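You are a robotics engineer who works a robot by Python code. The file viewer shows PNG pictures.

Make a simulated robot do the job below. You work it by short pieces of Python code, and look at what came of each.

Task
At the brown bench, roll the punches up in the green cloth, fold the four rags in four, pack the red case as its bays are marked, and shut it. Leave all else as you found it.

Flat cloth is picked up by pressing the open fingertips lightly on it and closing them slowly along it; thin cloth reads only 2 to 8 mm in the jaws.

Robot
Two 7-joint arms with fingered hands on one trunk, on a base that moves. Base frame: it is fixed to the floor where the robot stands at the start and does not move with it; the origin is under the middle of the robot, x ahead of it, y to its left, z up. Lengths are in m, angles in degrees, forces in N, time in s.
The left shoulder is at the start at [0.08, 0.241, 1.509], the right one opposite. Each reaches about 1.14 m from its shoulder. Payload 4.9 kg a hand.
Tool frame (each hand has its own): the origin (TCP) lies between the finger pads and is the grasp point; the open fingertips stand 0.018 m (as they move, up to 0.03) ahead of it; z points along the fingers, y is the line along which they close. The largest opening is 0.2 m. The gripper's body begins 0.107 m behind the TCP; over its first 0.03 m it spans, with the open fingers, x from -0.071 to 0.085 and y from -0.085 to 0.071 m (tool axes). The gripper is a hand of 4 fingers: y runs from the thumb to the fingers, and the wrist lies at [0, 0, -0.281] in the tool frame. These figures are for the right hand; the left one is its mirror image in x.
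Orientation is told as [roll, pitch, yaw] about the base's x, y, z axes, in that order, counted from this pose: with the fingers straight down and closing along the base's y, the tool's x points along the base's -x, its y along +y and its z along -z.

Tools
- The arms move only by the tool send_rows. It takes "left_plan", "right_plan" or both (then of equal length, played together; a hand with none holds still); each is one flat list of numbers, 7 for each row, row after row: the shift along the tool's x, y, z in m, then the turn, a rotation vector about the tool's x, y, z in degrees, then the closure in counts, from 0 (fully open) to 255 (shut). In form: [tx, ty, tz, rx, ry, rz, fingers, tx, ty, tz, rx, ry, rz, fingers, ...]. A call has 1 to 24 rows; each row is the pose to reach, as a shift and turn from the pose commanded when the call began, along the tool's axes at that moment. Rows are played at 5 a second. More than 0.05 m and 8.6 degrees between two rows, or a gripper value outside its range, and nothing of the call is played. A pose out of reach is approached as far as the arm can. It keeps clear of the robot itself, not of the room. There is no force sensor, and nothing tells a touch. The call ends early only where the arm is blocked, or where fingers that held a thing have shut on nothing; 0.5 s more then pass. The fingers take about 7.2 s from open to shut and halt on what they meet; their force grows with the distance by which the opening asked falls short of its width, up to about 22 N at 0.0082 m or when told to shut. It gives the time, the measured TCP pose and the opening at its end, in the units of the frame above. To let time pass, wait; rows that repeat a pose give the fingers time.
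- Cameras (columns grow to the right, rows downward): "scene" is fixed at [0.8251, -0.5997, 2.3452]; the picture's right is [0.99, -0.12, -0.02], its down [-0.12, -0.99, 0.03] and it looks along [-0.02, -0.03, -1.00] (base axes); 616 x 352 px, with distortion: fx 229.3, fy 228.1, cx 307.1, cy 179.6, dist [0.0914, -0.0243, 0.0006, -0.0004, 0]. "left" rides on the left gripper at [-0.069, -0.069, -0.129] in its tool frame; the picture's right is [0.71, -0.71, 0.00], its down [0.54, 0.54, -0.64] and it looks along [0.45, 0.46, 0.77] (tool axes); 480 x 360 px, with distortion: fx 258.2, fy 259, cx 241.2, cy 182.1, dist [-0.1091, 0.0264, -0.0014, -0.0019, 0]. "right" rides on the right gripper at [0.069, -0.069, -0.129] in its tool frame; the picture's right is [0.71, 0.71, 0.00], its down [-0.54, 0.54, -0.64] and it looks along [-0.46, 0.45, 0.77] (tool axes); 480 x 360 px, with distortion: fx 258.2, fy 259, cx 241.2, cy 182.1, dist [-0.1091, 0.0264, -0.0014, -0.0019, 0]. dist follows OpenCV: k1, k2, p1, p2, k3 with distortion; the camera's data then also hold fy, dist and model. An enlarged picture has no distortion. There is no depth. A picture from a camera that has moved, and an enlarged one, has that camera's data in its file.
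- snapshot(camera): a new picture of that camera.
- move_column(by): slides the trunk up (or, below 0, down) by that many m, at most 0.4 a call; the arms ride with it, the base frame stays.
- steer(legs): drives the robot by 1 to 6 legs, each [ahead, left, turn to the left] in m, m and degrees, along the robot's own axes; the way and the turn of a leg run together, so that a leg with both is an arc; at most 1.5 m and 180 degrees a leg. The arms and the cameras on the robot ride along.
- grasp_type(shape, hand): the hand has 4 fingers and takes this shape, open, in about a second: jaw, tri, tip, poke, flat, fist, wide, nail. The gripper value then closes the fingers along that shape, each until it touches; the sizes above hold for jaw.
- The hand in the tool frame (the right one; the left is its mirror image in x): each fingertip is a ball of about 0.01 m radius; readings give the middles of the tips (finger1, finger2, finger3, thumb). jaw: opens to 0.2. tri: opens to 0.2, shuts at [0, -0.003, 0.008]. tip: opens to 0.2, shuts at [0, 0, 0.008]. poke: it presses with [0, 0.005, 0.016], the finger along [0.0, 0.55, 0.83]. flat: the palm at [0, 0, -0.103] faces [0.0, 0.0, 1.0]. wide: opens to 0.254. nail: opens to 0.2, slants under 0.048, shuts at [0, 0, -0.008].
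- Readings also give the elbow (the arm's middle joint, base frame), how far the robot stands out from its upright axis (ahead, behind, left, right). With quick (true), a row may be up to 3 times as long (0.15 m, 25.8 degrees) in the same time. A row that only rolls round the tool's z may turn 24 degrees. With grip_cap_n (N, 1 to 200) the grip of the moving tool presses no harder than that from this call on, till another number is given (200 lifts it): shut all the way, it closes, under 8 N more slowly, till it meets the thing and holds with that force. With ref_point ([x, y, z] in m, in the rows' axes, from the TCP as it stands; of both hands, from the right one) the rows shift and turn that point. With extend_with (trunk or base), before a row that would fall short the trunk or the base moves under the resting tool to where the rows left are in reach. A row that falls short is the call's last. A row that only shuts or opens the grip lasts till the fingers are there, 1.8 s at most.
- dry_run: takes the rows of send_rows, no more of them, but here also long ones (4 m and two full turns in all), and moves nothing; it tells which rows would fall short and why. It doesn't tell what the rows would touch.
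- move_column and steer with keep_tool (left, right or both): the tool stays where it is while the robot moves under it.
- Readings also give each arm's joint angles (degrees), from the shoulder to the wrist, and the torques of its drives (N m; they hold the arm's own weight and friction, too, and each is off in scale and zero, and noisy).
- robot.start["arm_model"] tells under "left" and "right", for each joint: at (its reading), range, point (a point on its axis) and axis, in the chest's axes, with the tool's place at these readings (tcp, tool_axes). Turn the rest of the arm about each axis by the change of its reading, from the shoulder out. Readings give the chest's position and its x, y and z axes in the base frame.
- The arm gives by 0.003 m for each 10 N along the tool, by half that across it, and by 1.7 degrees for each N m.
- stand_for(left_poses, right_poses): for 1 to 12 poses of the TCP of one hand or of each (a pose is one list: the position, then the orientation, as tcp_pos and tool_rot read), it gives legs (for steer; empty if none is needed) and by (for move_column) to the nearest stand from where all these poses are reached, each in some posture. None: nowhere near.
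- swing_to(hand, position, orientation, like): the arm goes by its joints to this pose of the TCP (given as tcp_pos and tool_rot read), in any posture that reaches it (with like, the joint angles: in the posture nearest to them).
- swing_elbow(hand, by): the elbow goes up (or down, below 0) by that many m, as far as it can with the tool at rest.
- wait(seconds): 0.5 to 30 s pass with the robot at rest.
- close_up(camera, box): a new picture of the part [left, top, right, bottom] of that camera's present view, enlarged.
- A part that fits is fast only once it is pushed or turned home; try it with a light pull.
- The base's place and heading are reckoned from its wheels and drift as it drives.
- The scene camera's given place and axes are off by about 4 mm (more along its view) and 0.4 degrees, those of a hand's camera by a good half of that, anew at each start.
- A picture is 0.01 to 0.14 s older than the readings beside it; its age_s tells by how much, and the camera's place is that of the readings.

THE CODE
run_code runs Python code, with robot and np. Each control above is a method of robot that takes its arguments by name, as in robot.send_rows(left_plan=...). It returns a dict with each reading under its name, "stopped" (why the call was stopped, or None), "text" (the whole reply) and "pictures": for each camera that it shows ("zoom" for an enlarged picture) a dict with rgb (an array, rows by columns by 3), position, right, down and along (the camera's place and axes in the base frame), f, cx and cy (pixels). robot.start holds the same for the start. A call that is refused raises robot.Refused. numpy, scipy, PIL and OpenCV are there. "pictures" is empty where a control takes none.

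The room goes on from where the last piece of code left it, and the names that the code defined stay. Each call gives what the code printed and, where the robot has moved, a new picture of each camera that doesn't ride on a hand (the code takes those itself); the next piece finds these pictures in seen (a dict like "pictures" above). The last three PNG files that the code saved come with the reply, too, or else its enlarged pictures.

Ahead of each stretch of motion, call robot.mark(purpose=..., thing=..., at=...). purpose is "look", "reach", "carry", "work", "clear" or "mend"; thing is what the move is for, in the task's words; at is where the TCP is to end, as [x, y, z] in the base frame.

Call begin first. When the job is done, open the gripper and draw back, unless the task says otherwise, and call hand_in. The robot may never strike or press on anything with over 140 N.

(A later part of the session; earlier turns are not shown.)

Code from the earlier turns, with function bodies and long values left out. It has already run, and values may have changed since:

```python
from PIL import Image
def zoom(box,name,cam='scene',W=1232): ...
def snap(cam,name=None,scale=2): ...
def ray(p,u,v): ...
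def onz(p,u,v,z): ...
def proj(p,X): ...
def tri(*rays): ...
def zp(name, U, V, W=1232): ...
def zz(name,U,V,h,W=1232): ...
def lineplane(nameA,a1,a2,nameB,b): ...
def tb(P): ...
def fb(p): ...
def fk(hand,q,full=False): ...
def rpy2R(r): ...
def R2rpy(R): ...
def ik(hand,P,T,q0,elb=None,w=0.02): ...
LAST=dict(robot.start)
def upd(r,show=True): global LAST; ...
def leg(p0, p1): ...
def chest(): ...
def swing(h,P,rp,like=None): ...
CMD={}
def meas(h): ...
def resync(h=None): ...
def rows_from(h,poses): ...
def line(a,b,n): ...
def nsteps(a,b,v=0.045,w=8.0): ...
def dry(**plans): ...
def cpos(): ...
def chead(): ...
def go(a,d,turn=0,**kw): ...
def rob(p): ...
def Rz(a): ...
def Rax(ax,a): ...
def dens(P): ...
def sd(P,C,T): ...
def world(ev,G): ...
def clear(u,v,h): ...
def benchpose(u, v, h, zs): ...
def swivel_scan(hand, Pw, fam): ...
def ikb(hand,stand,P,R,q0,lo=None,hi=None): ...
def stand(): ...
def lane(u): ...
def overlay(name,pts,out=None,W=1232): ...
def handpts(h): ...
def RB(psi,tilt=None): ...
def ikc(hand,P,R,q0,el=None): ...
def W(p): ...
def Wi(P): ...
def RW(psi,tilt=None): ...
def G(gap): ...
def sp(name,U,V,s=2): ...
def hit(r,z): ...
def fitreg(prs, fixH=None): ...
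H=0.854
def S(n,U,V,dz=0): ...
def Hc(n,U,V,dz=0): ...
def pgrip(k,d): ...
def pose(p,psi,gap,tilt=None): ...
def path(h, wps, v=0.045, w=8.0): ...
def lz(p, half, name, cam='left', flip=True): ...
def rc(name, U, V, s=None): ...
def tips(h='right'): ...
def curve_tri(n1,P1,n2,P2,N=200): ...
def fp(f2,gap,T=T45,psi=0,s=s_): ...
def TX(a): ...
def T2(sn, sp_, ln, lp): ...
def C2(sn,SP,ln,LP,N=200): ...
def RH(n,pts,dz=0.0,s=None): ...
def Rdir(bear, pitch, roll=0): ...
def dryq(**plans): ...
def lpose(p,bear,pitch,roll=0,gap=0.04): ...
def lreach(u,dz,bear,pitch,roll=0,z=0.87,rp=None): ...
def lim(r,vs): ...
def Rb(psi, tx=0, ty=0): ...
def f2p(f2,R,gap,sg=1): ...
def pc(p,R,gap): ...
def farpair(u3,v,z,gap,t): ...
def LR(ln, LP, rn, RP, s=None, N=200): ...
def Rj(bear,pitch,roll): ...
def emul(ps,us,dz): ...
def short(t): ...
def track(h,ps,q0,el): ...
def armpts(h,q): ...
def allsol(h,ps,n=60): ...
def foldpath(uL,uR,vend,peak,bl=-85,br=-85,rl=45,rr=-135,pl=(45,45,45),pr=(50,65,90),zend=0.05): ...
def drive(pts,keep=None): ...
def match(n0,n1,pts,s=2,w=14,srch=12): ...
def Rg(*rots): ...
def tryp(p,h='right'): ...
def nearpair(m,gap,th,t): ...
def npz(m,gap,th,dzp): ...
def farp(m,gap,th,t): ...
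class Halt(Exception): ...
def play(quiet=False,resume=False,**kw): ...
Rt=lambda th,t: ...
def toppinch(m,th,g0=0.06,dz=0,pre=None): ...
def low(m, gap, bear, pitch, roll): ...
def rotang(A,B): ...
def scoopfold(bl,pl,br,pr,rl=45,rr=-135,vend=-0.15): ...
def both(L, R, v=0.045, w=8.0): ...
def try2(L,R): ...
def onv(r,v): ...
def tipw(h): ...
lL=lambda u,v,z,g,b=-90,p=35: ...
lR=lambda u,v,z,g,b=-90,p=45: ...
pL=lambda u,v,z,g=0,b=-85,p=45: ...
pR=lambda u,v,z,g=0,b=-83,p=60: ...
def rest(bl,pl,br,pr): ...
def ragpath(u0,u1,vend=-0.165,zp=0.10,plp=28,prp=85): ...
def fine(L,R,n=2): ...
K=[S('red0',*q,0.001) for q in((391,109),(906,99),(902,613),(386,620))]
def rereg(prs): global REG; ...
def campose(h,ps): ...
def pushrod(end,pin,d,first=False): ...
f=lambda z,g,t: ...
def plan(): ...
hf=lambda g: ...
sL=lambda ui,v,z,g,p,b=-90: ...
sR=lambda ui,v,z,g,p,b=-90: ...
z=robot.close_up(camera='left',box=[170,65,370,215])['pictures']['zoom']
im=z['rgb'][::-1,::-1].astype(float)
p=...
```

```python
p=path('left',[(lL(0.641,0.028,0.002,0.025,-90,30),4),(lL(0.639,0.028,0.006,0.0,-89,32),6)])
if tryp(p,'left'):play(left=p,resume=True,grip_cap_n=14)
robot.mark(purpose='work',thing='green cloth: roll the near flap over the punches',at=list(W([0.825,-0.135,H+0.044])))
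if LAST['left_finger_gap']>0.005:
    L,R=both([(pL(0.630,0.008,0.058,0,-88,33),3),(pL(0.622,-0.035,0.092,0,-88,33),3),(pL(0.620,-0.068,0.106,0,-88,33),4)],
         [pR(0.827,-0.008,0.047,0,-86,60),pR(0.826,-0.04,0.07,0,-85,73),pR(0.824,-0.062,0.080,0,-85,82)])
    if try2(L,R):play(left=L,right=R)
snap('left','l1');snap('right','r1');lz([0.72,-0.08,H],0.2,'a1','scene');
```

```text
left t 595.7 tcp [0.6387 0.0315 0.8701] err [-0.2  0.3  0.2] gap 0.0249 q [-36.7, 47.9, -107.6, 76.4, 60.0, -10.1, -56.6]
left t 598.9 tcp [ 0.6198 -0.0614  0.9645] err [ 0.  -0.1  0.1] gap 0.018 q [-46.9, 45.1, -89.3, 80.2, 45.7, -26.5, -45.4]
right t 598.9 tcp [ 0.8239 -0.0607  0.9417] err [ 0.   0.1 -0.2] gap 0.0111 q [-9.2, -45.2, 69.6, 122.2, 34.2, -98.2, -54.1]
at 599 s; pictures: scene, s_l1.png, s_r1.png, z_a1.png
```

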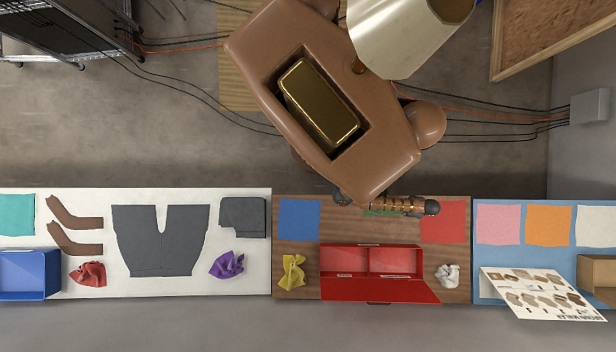

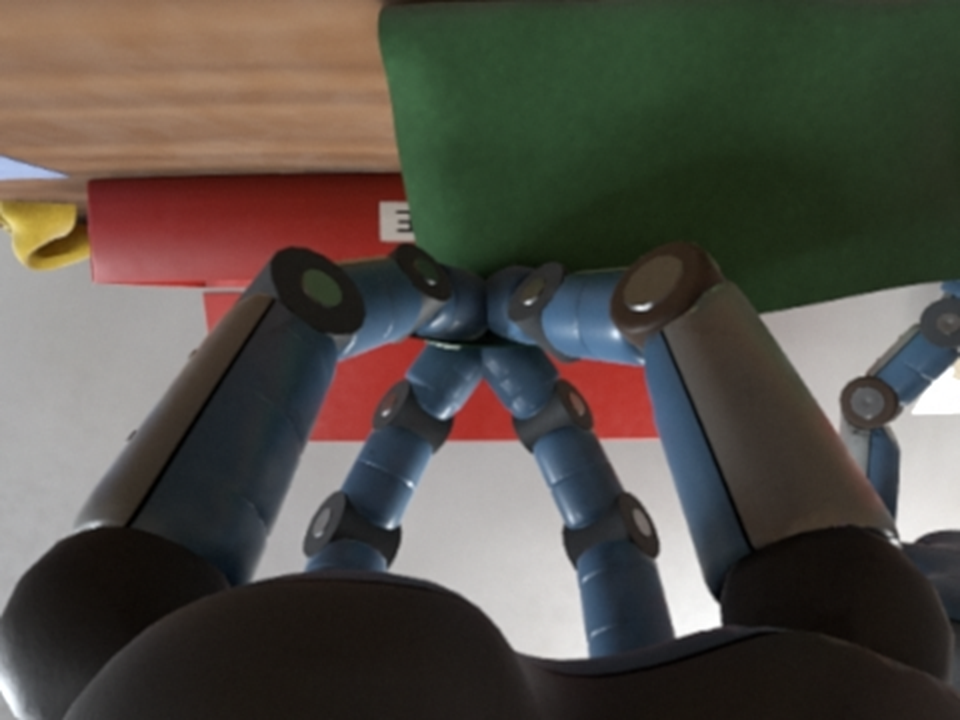

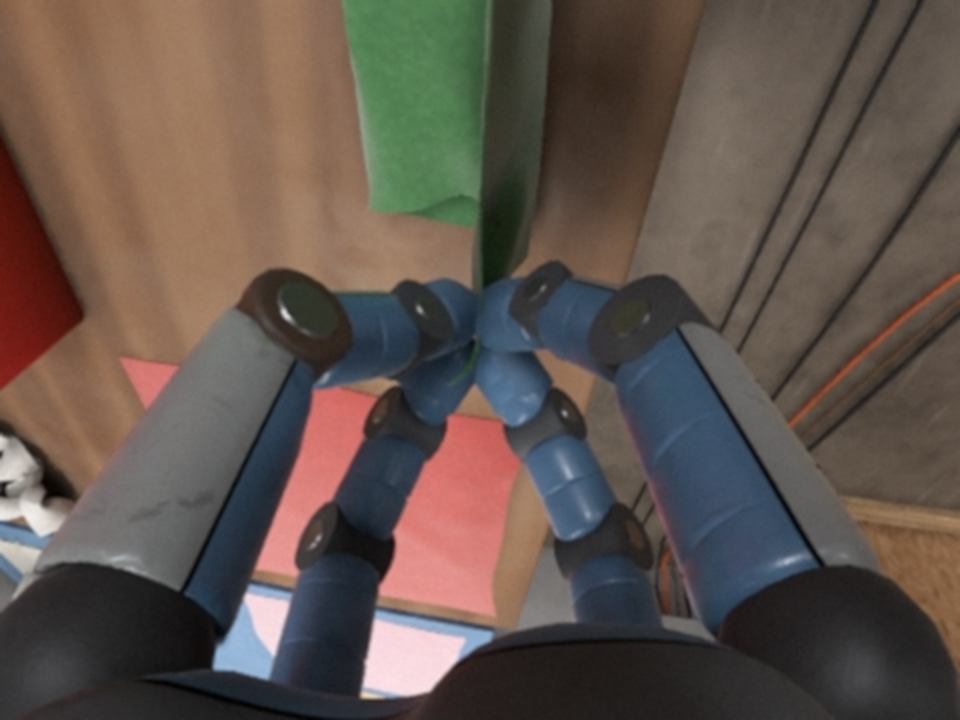

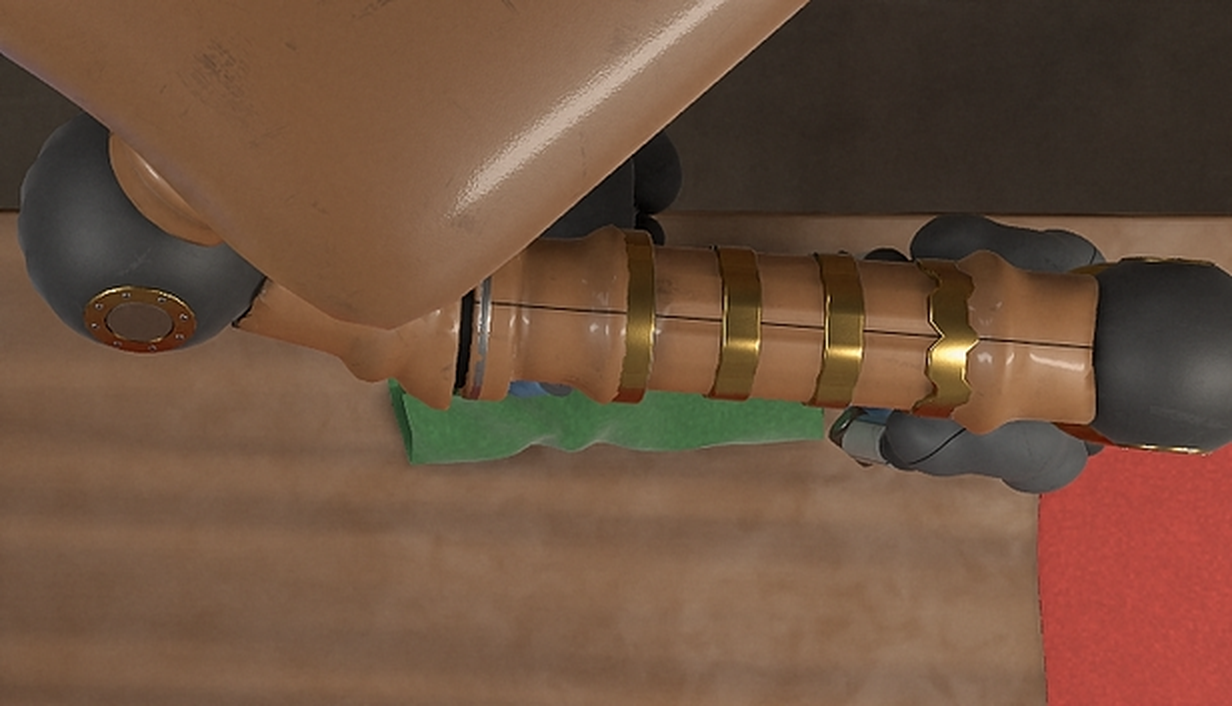

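```python
L,R=both([(pL(0.620,-0.085,0.112,0,-88,33),2),(pL(0.620,-0.120,0.102,0,-88,37),3),(pL(0.620,-0.148,0.080,0,-88,43),3),(pL(0.620,-0.163,0.052,0,-88,47),3)],
         [pR(0.824,-0.076,0.087,0,-85,86),pR(0.824,-0.108,0.080,0,-85,90),pR(0.824,-0.130,0.060,0,-86,95),pR(0.824,-0.142,0.036,0,-87,100)])
if try2(L,R):play(left=L,right=R)
snap('left','l1');snap('right','r1');lz([0.72,-0.1,H],0.2,'a1','scene');
```

```text
left t 601.6 tcp [ 0.6196 -0.1576  0.9119] err [-0.2 -0.1  0. ] gap 0.018 q [-73.3, 55.0, -83.0, 51.1, 61.1, -30.3, -49.8]
right t 601.6 tcp [ 0.8242 -0.1432  0.8975] err [ 0.1  0.2 -0.4] gap 0.0111 q [-19.1, -46.0, 85.8, 96.4, 54.9, -95.3, -69.5]
at 602 s; pictures: scene, s_l1.png, s_r1.png, z_a1.png
```

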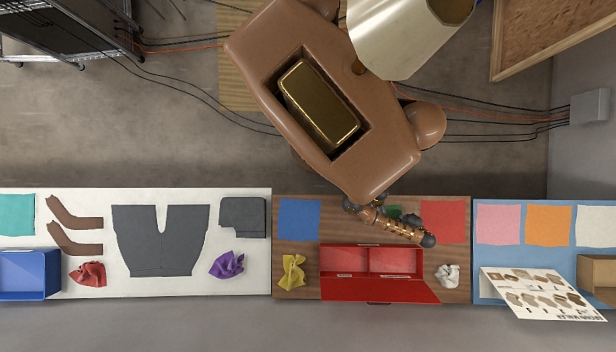

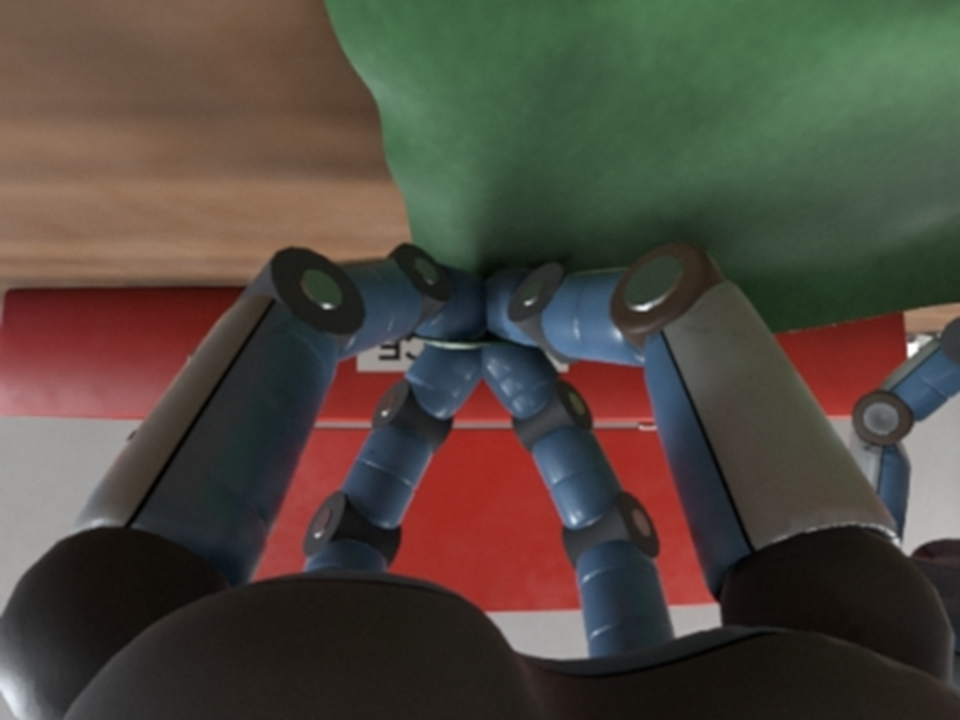

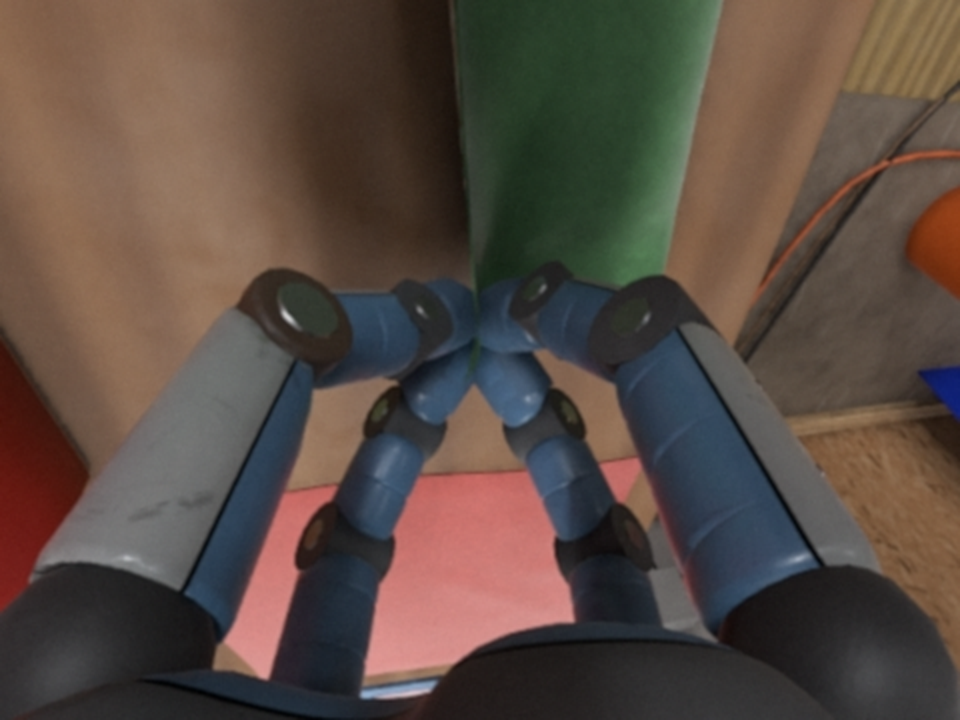

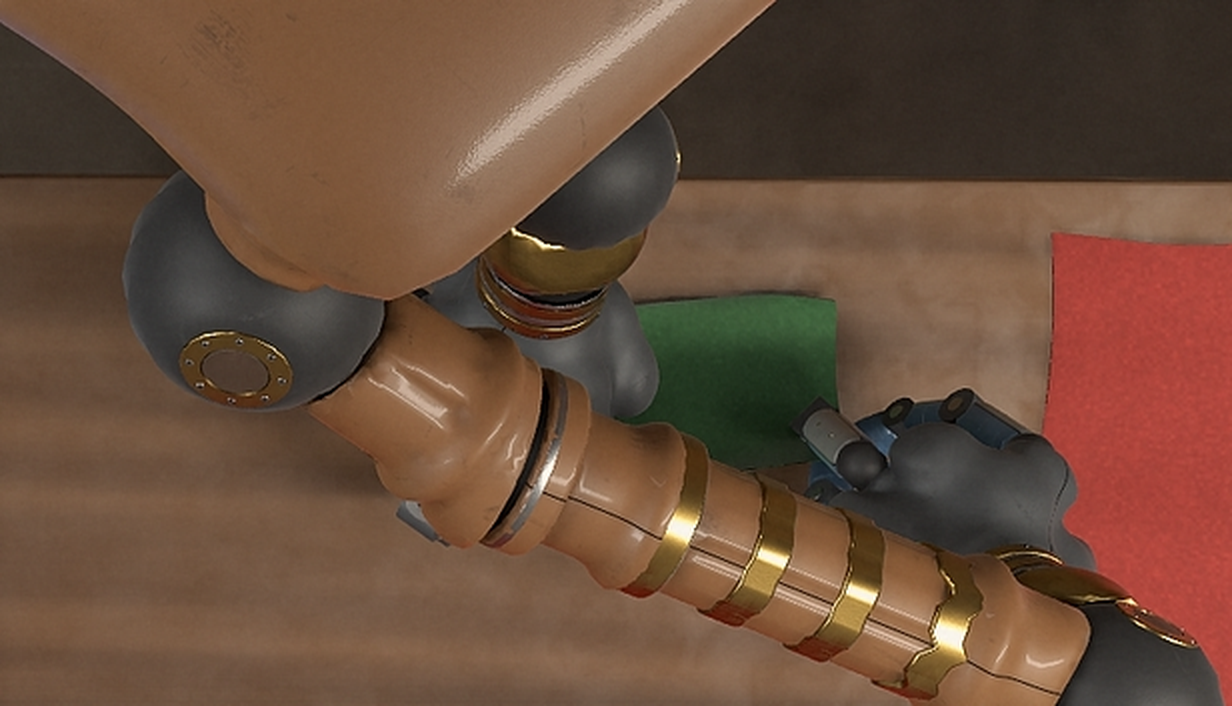

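```python
robot.mark(purpose='clear',thing='punch roll',at=list(W([0.74,-0.13,H+0.10])))
L,R=both([(lL(0.620,-0.162,0.047,0.012,-88,47),3),(lL(0.620,-0.168,0.047,0.036,-88,47),4),(lL(0.620,-0.168,0.085,0.05,-88,42),3),(pL(0.615,-0.02,0.16,0.075,-85,38),5),(pL(0.64,0.20,0.17,0.10,-85,55),6)],
         [lR(0.824,-0.138,0.033,0.012,-87,100),lR(0.824,-0.143,0.032,0.036,-87,100),lR(0.822,-0.143,0.075,0.05,-87,98),pR(0.78,-0.14,0.11,0.078,-88,95),pR(0.72,-0.13,0.10,0.11,-90,90)])
if try2(L,R):play(left=L,right=R,resume=True)
lz([0.72,-0.11,H],0.17,'a2','left');snap('right','r0');
robot.mark(purpose='reach',thing='red rag',at=list(W([1.075,-0.14,H+0.108])))
drive([lane(0.69)])
snap('left','l1');snap('right','r1');lz([0.74,-0.12,H],0.2,'a1','scene');
```

```text
left t 606.9 tcp [0.6383 0.2048 1.0309] err [-1.2  0.4  0.3] gap 0.0984 q [-15.0, 56.2, -102.5, 115.7, 50.0, -59.8, -37.6]
right t 606.9 tcp [ 0.7195 -0.1296  0.9622] err [-0.5  0.4  0.2] gap 0.1098 q [1.6, -49.4, 76.8, 117.6, 48.3, -98.2, -65.6]
[[0.238, -0.243, 1.316]] 2.7 stand [ 0.6953  0.4042 43.1721] [0.0777 0.0624 0.0625] None
at 610 s; pictures: scene, s_l1.png, s_r1.png, z_a1.png
```

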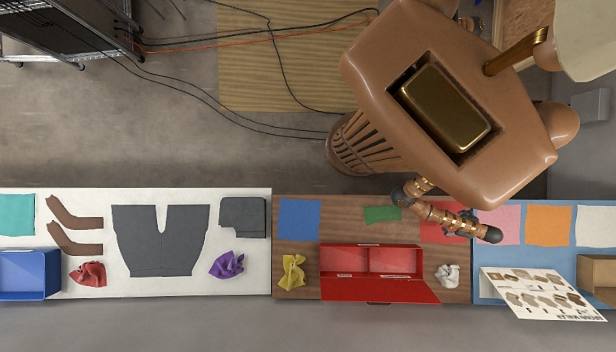

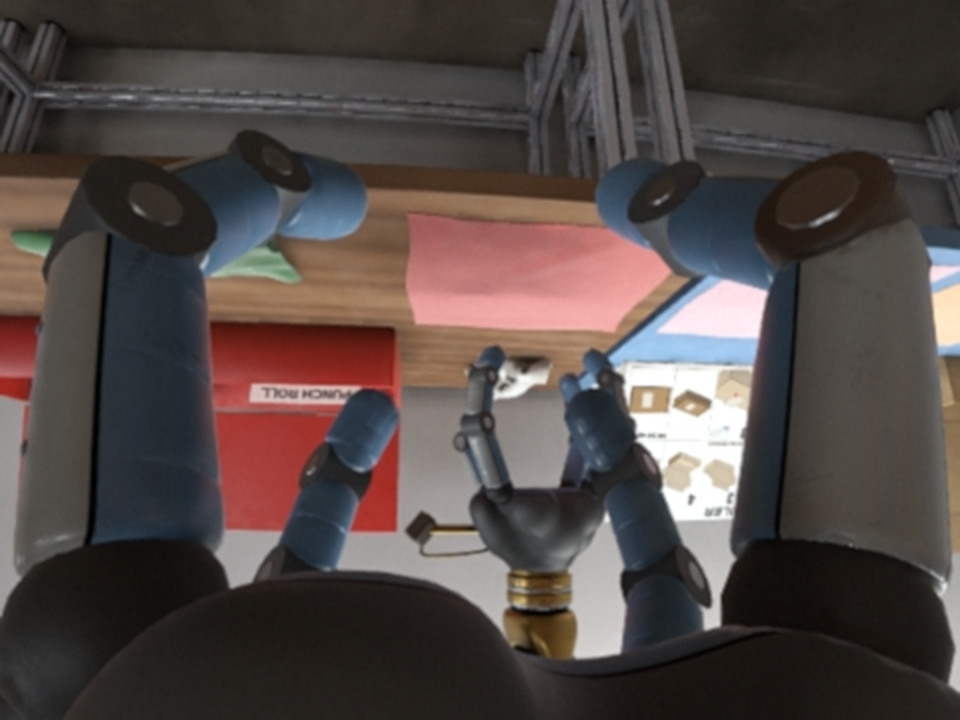

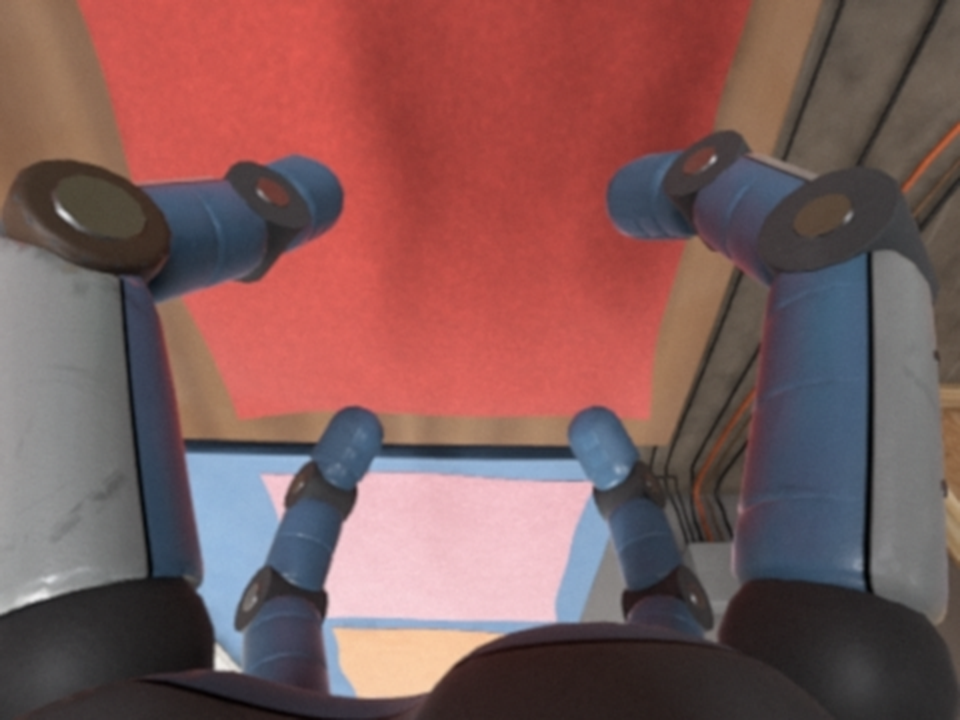

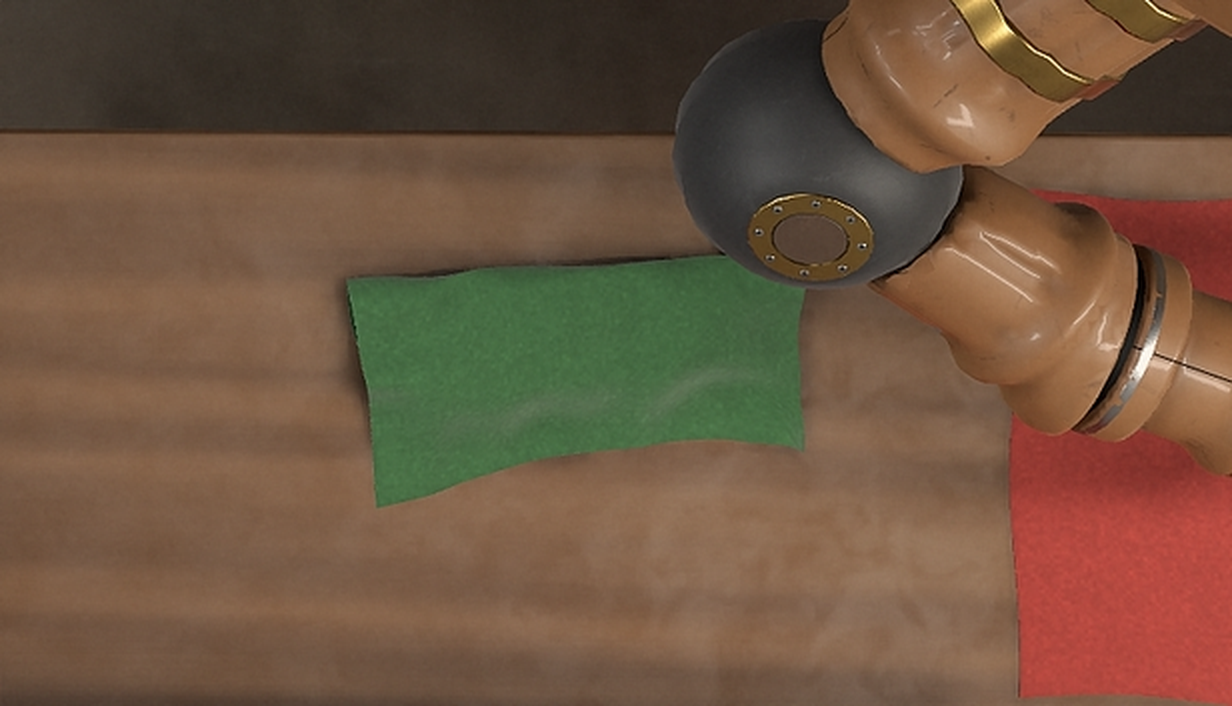

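```python
rereg([(rc('r1',239,418,2),K[2]),(rc('r1',648,418,2),K[1]),(sp('l1',408,213,2),K[0]),(sp('l1',416,322,2),K[3]),(sp('l1',613,331,2),K[2])])
print(Wi(CMD['right'][0]),Wi(CMD['left'][0]));RH('r1',[(667,446),(745,240),(815,20)],s=2)
robot.mark(purpose='work',thing='red rag: draw its near edge over the bench edge',at=list(W([1.078,-0.066,0.868])))
p=path('right',[(pc([1.078,-0.124,0.885],Rt(0,0),0.12),3),(pc([1.078,-0.124,0.8598],Rt(0,0),0.12),3),(pc([1.078,-0.066,0.8598],Rt(-1,0),0.12),8),(pc([1.085,-0.06,0.90],Rt(-1,-5),0.118),2)])
if tryp(p):play(right=p,resume=True,grip_cap_n=14)
lz([1.07,-0.08,H],0.24,'a2','left');snap('right','r1');lz([1.07,-0.12,H],0.22,'a1','scene');
```

```text
[ 0.0223  0.0035 -0.1262] [0.7 1.3 0.9 2.  0.6]
[ 1.0709 -0.1386  0.9617] [0.9796 0.193  1.0307]
(667, 446) [ 1.2401 -0.0039]
(745, 240) [ 1.0828 -0.0032]
(815, 20) [ 0.9843 -0.0052]
right t 613.4 tcp [ 1.0847 -0.0595  0.9085] err [-0.3 -0.2  0.5] gap 0.1182 q [8.1, -45.3, 60.5, 123.8, 33.4, -94.6, -56.1]
at 613 s; pictures: scene, z_a2.png, s_r1.png, z_a1.png
```

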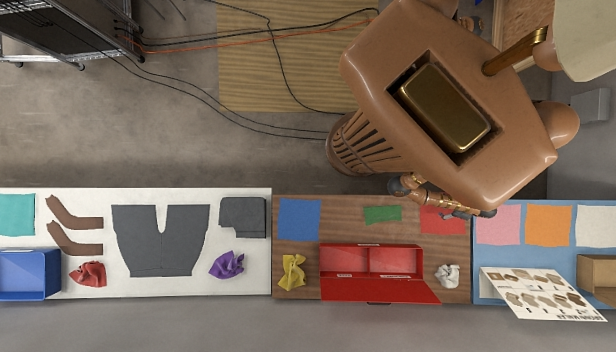

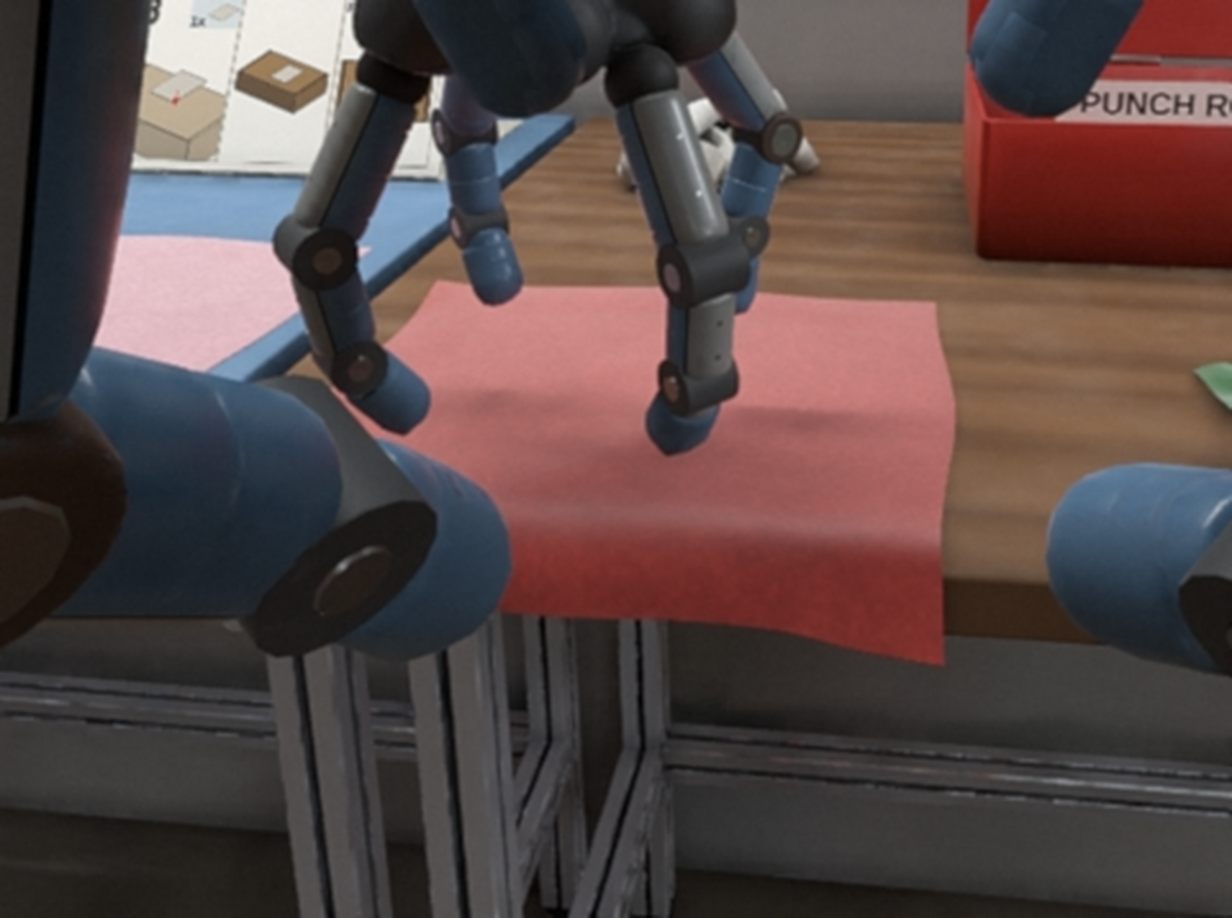

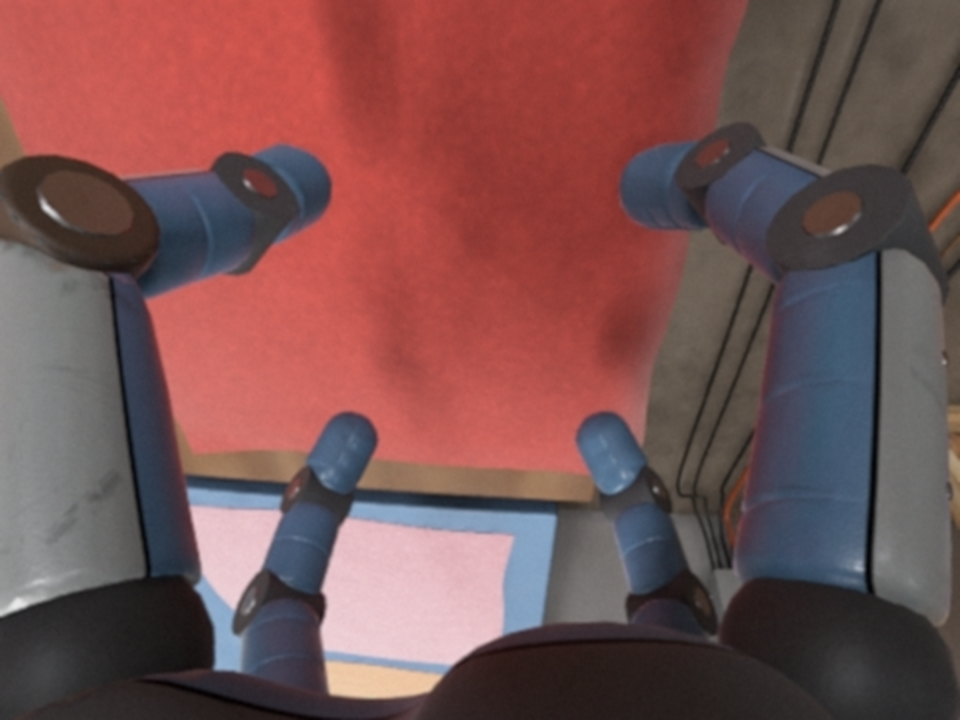

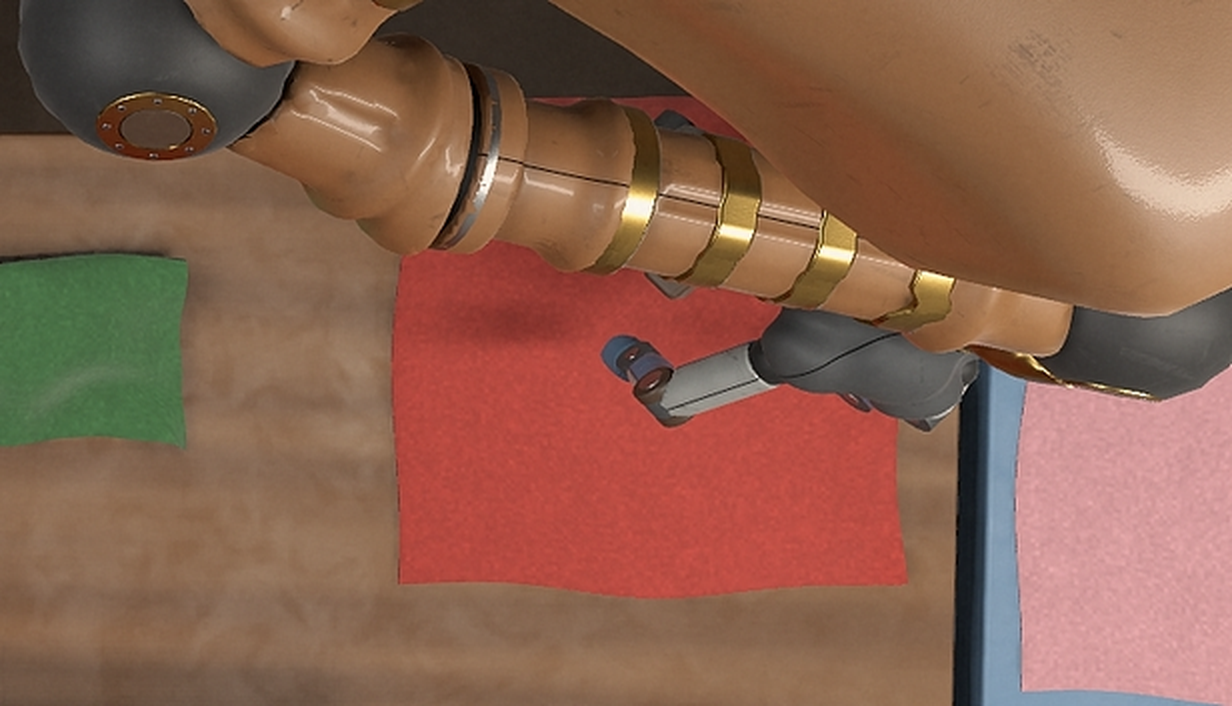

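```python
print([S('a1',*q,0.001).round(4) for q in((399,583),(907,585))])
robot.mark(purpose='reach',thing='red rag: the two near corners',at=list(W([1.17,0.03,H])))
L,R=both([lL(0.985,0.13,0.05,0.09,-88,45),(lL(0.984,0.06,-0.036,0.08,-90,33),5)],[pc([1.15,0.01,H+0.07],Rj(-88,62,-135),0.10),lR(1.17,0.058,-0.034,0.095,-89,45)])
if try2(L,R):play(left=L,right=R,resume=True)
snap('left','l1');snap('right','r1');print(tipw('left'),tipw('right'))
```

```text
[array([ 0.945 , -0.2425,  0.855 ]), array([ 1.2156, -0.2421,  0.855 ])]
left t 616.0 tcp [0.9836 0.0477 0.8518] err [-0.4  0.1  0.1] gap 0.0786 q [-33.3, 46.5, -108.0, 75.5, 83.6, -12.5, -84.2]
right t 616.0 tcp [1.1704 0.0348 0.8539] err [-0.1 -0.4 -0.3] gap 0.0942 q [-8.5, -35.4, 32.1, 116.6, -24.2, -102.5, -25.8]
[[ 0.9488  0.0601 -0.0361]
 [ 0.9477  0.0218  0.0234]
 [ 1.0188  0.0208  0.0237]
 [ 1.0187  0.06   -0.0365]] [[ 1.1291  0.0579 -0.0348]
 [ 1.2103  0.0583 -0.0336]
 [ 1.2119  0.0007  0.0219]
 [ 1.1305 -0.0013  0.0226]]
at 616 s; pictures: scene, s_l1.png, s_r1.png
```

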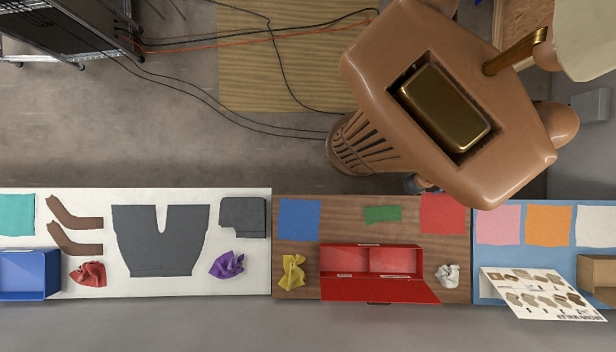

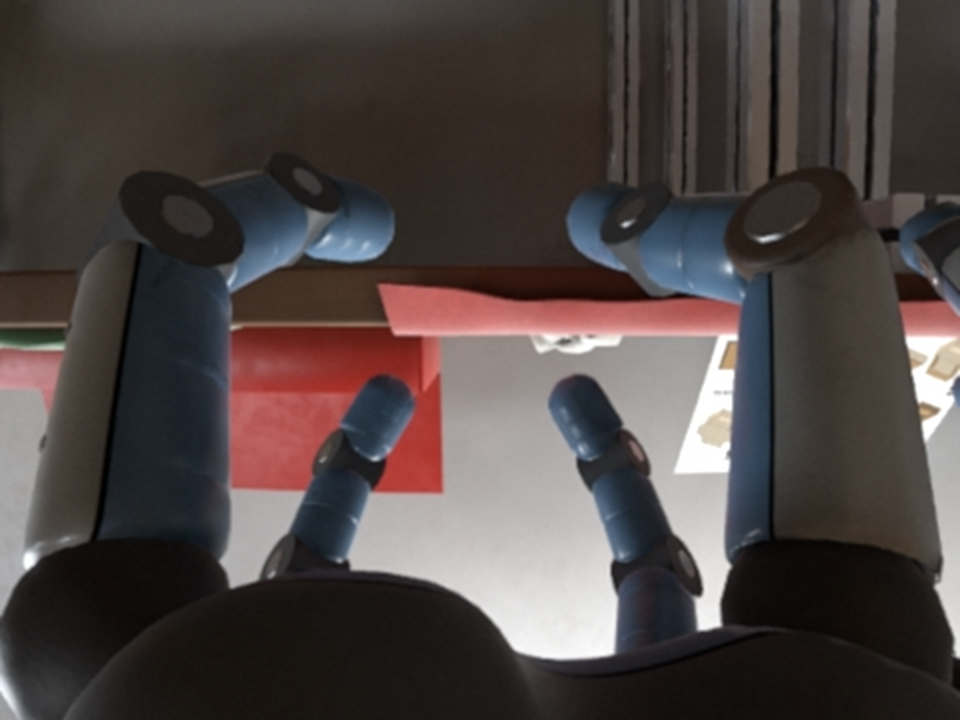

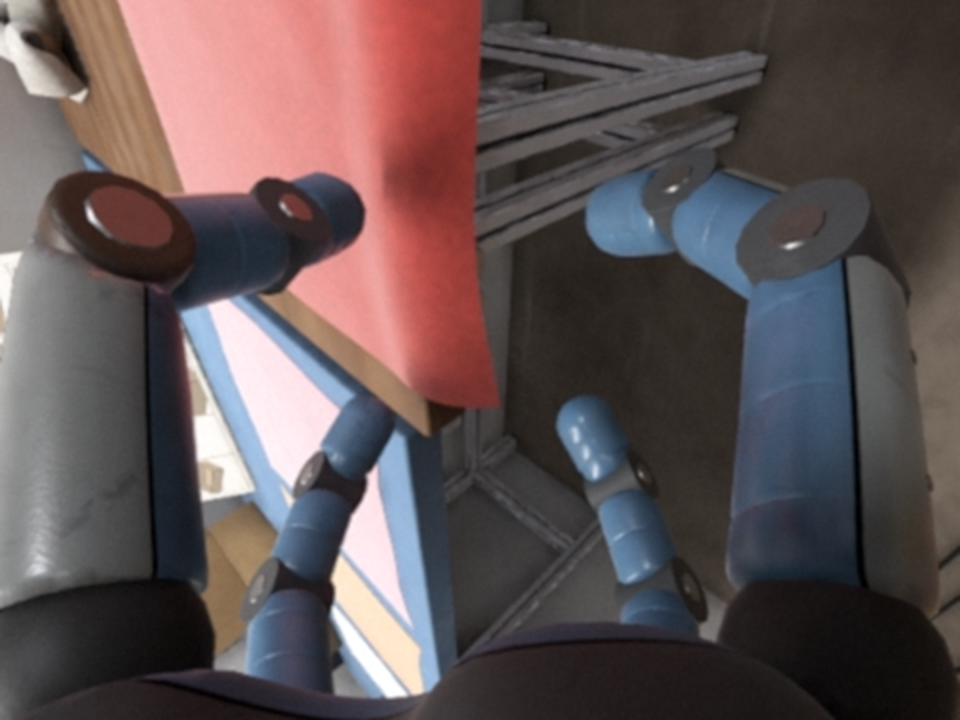

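```python
def onu(r,u):
    o,d=r;a=Wi(o);b=Wi(o+d);return a+(b-a)*(u-a[0])/(b[0]-a[0])-[0,0,H]
X,e_=tri(sp('l1',378,284,2),zp('a2',945,665));print(Wi(X)-[0,0,H],e_)
print(onu(rc('r1',498,407,2),1.213),onu(rc('r1',432,433,2),1.24),onv(sp('l1',540,299,2),0.018),onv(sp('l1',300,268,2),0.0),onv(sp('l1',300,326,2),0.0))
X,e_=tri(sp('l1',392,327,2),zp('a2',945,578));print(Wi(X)-[0,0,H],e_)
print(Wi(hit(rc('r1',430,415,2),H)))
```

```text
[ 0.9455  0.0223 -0.0195] [0.00017430537979331353, 0.00017430537979308176]
[ 1.213   0.0291 -0.0163] [ 1.24    0.002  -0.0038] [ 1.0045  0.018  -0.0142] [ 0.9092  0.     -0.0267] [ 0.9084  0.     -0.0033]
[ 0.946   0.0003 -0.003 ] [0.0005849321248314623, 0.0005849321248313514]
[1.2224 0.0066 0.854 ]
at 616 s; pictures: none, as the robot has not moved
```

```python
def scoop(uL,uR,va=0.0,zl=-0.036,zr=-0.034):
    # uL,uR: the side edges; va: the apron
    oL=lambda uo,v,z,g,p:lL(uo+hf(g),va+v,z,g,-90,p);oR=lambda uo,v,z,g,p:lR(uo-hf(g),va+v,z,g,-90,p)
    L=[(oL(uL+0.006,0.03,zl,0.08,33),2),(oL(uL+0.006,0.0105,zl,0.08,33),2),(oL(uL+0.006,0.0115,-0.024,0.078,33),2),(oL(uL+0.008,0.0118,-0.003,0.058,33),5),(oL(uL+0.012,0.010,0.009,0.034,33),5),(oL(uL+0.017,0.006,0.0125,0.0,35),7)]
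    R=[oR(uR-0.006,0.03,zr,0.095,45),oR(uR-0.006,0.0108,zr,0.095,45),oR(uR-0.006,0.0118,-0.022,0.09,45),oR(uR-0.008,0.012,-0.002,0.063,45),oR(uR-0.012,0.011,0.009,0.036,45),oR(uR-0.017,0.007,0.0125,0.0,47)]
    return both(L,R)
L,R=scoop(0.9455,1.213,0.001)
if try2(L,R):play(left=L,right=R,resume=True,grip_cap_n=12)
snap('left','l1');snap('right','r1');print(tipw('left'),tipw('right'))
```

```text
left t 621.1 tcp [0.9692 0.0101 0.877 ] err [0.  0.4 0.4] gap 0.0243 q [-37.1, 44.8, -101.6, 77.6, 63.5, -18.9, -65.6]
right t 621.1 tcp [1.1891 0.0086 0.8771] err [-0.2  0.1  0.2] gap 0.0 q [-8.7, -34.4, 38.8, 118.2, -21.1, -102.6, -31.5]
[[0.9613 0.014  0.0143]
 [0.9613 0.0035 0.0295]
 [0.9782 0.0037 0.0289]
 [0.9804 0.0129 0.0115]] [[ 1.1802  0.0093  0.0079]
 [ 1.197   0.0061  0.007 ]
 [ 1.1968 -0.0087  0.0206]
 [ 1.1814 -0.004   0.0206]]
at 621 s; pictures: scene, s_l1.png, s_r1.png
```

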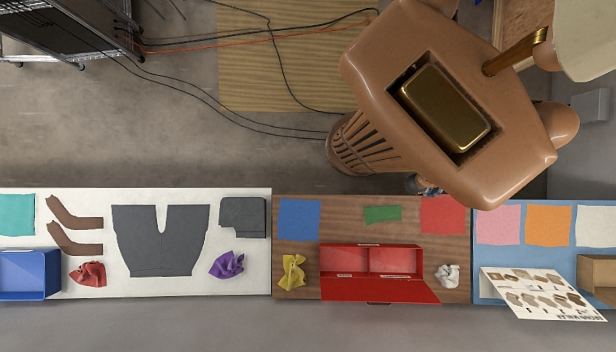

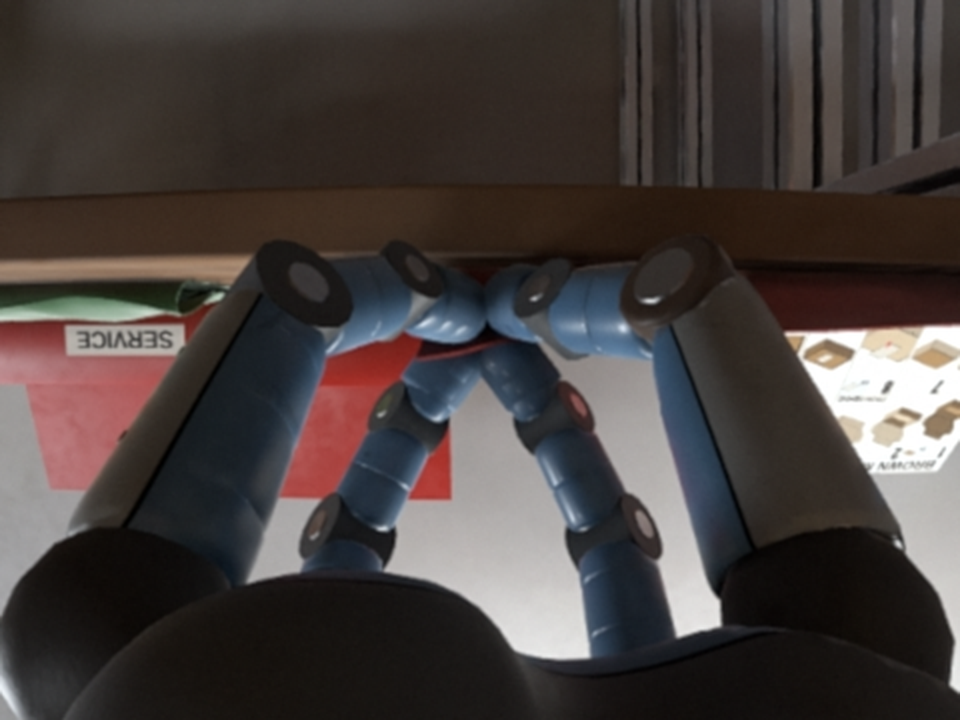

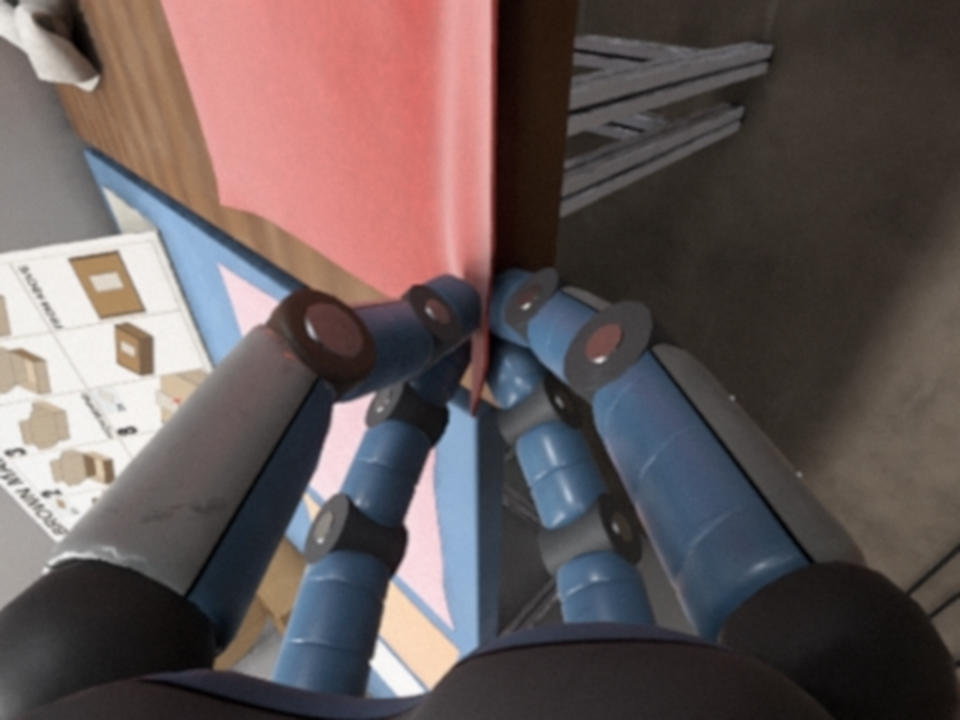

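```python
uL,uR=0.968,1.190
robot.mark(purpose='work',thing='red rag: first fold',at=list(W([uR,-0.147,H+0.034])))
L,R=both([(pL(uL,0.066,0.022,0,-89,33),5),(pL(uL,0.052,0.056,0,-88,30),2),(pL(uL,0.015,0.088,0,-88,28),2),(pL(uL,-0.045,0.10,0,-88,28),3),(pL(uL,-0.105,0.082,0,-88,36),3),(pL(uL,-0.135,0.055,0,-88,44),2)],
         [pR(uR,0.064,0.022,0,-88,56),pR(uR,0.05,0.056,0,-87,66),pR(uR,0.013,0.088,0,-85,77),pR(uR,-0.045,0.10,0,-85,85),pR(uR,-0.105,0.08,0,-85,90),pR(uR,-0.135,0.048,0,-87,95)])
if try2(L,R):play(left=L,right=R)
snap('left','l1');snap('right','r1');lz([1.07,-0.12,H],0.22,'a1','scene');
```

```text
left t 626.0 tcp [ 0.9679 -0.1297  0.9144] err [ 0.1 -0.5 -0.2] gap 0.0192 q [-64.0, 50.2, -83.2, 61.8, 56.6, -30.8, -51.9]
right t 626.0 tcp [ 1.1904 -0.1368  0.9094] err [ 0.2 -1.2 -0.6] gap 0.0 q [-18.3, -43.7, 85.2, 101.9, 48.5, -96.5, -64.2]
at 626 s; pictures: scene, s_l1.png, s_r1.png, z_a1.png
```

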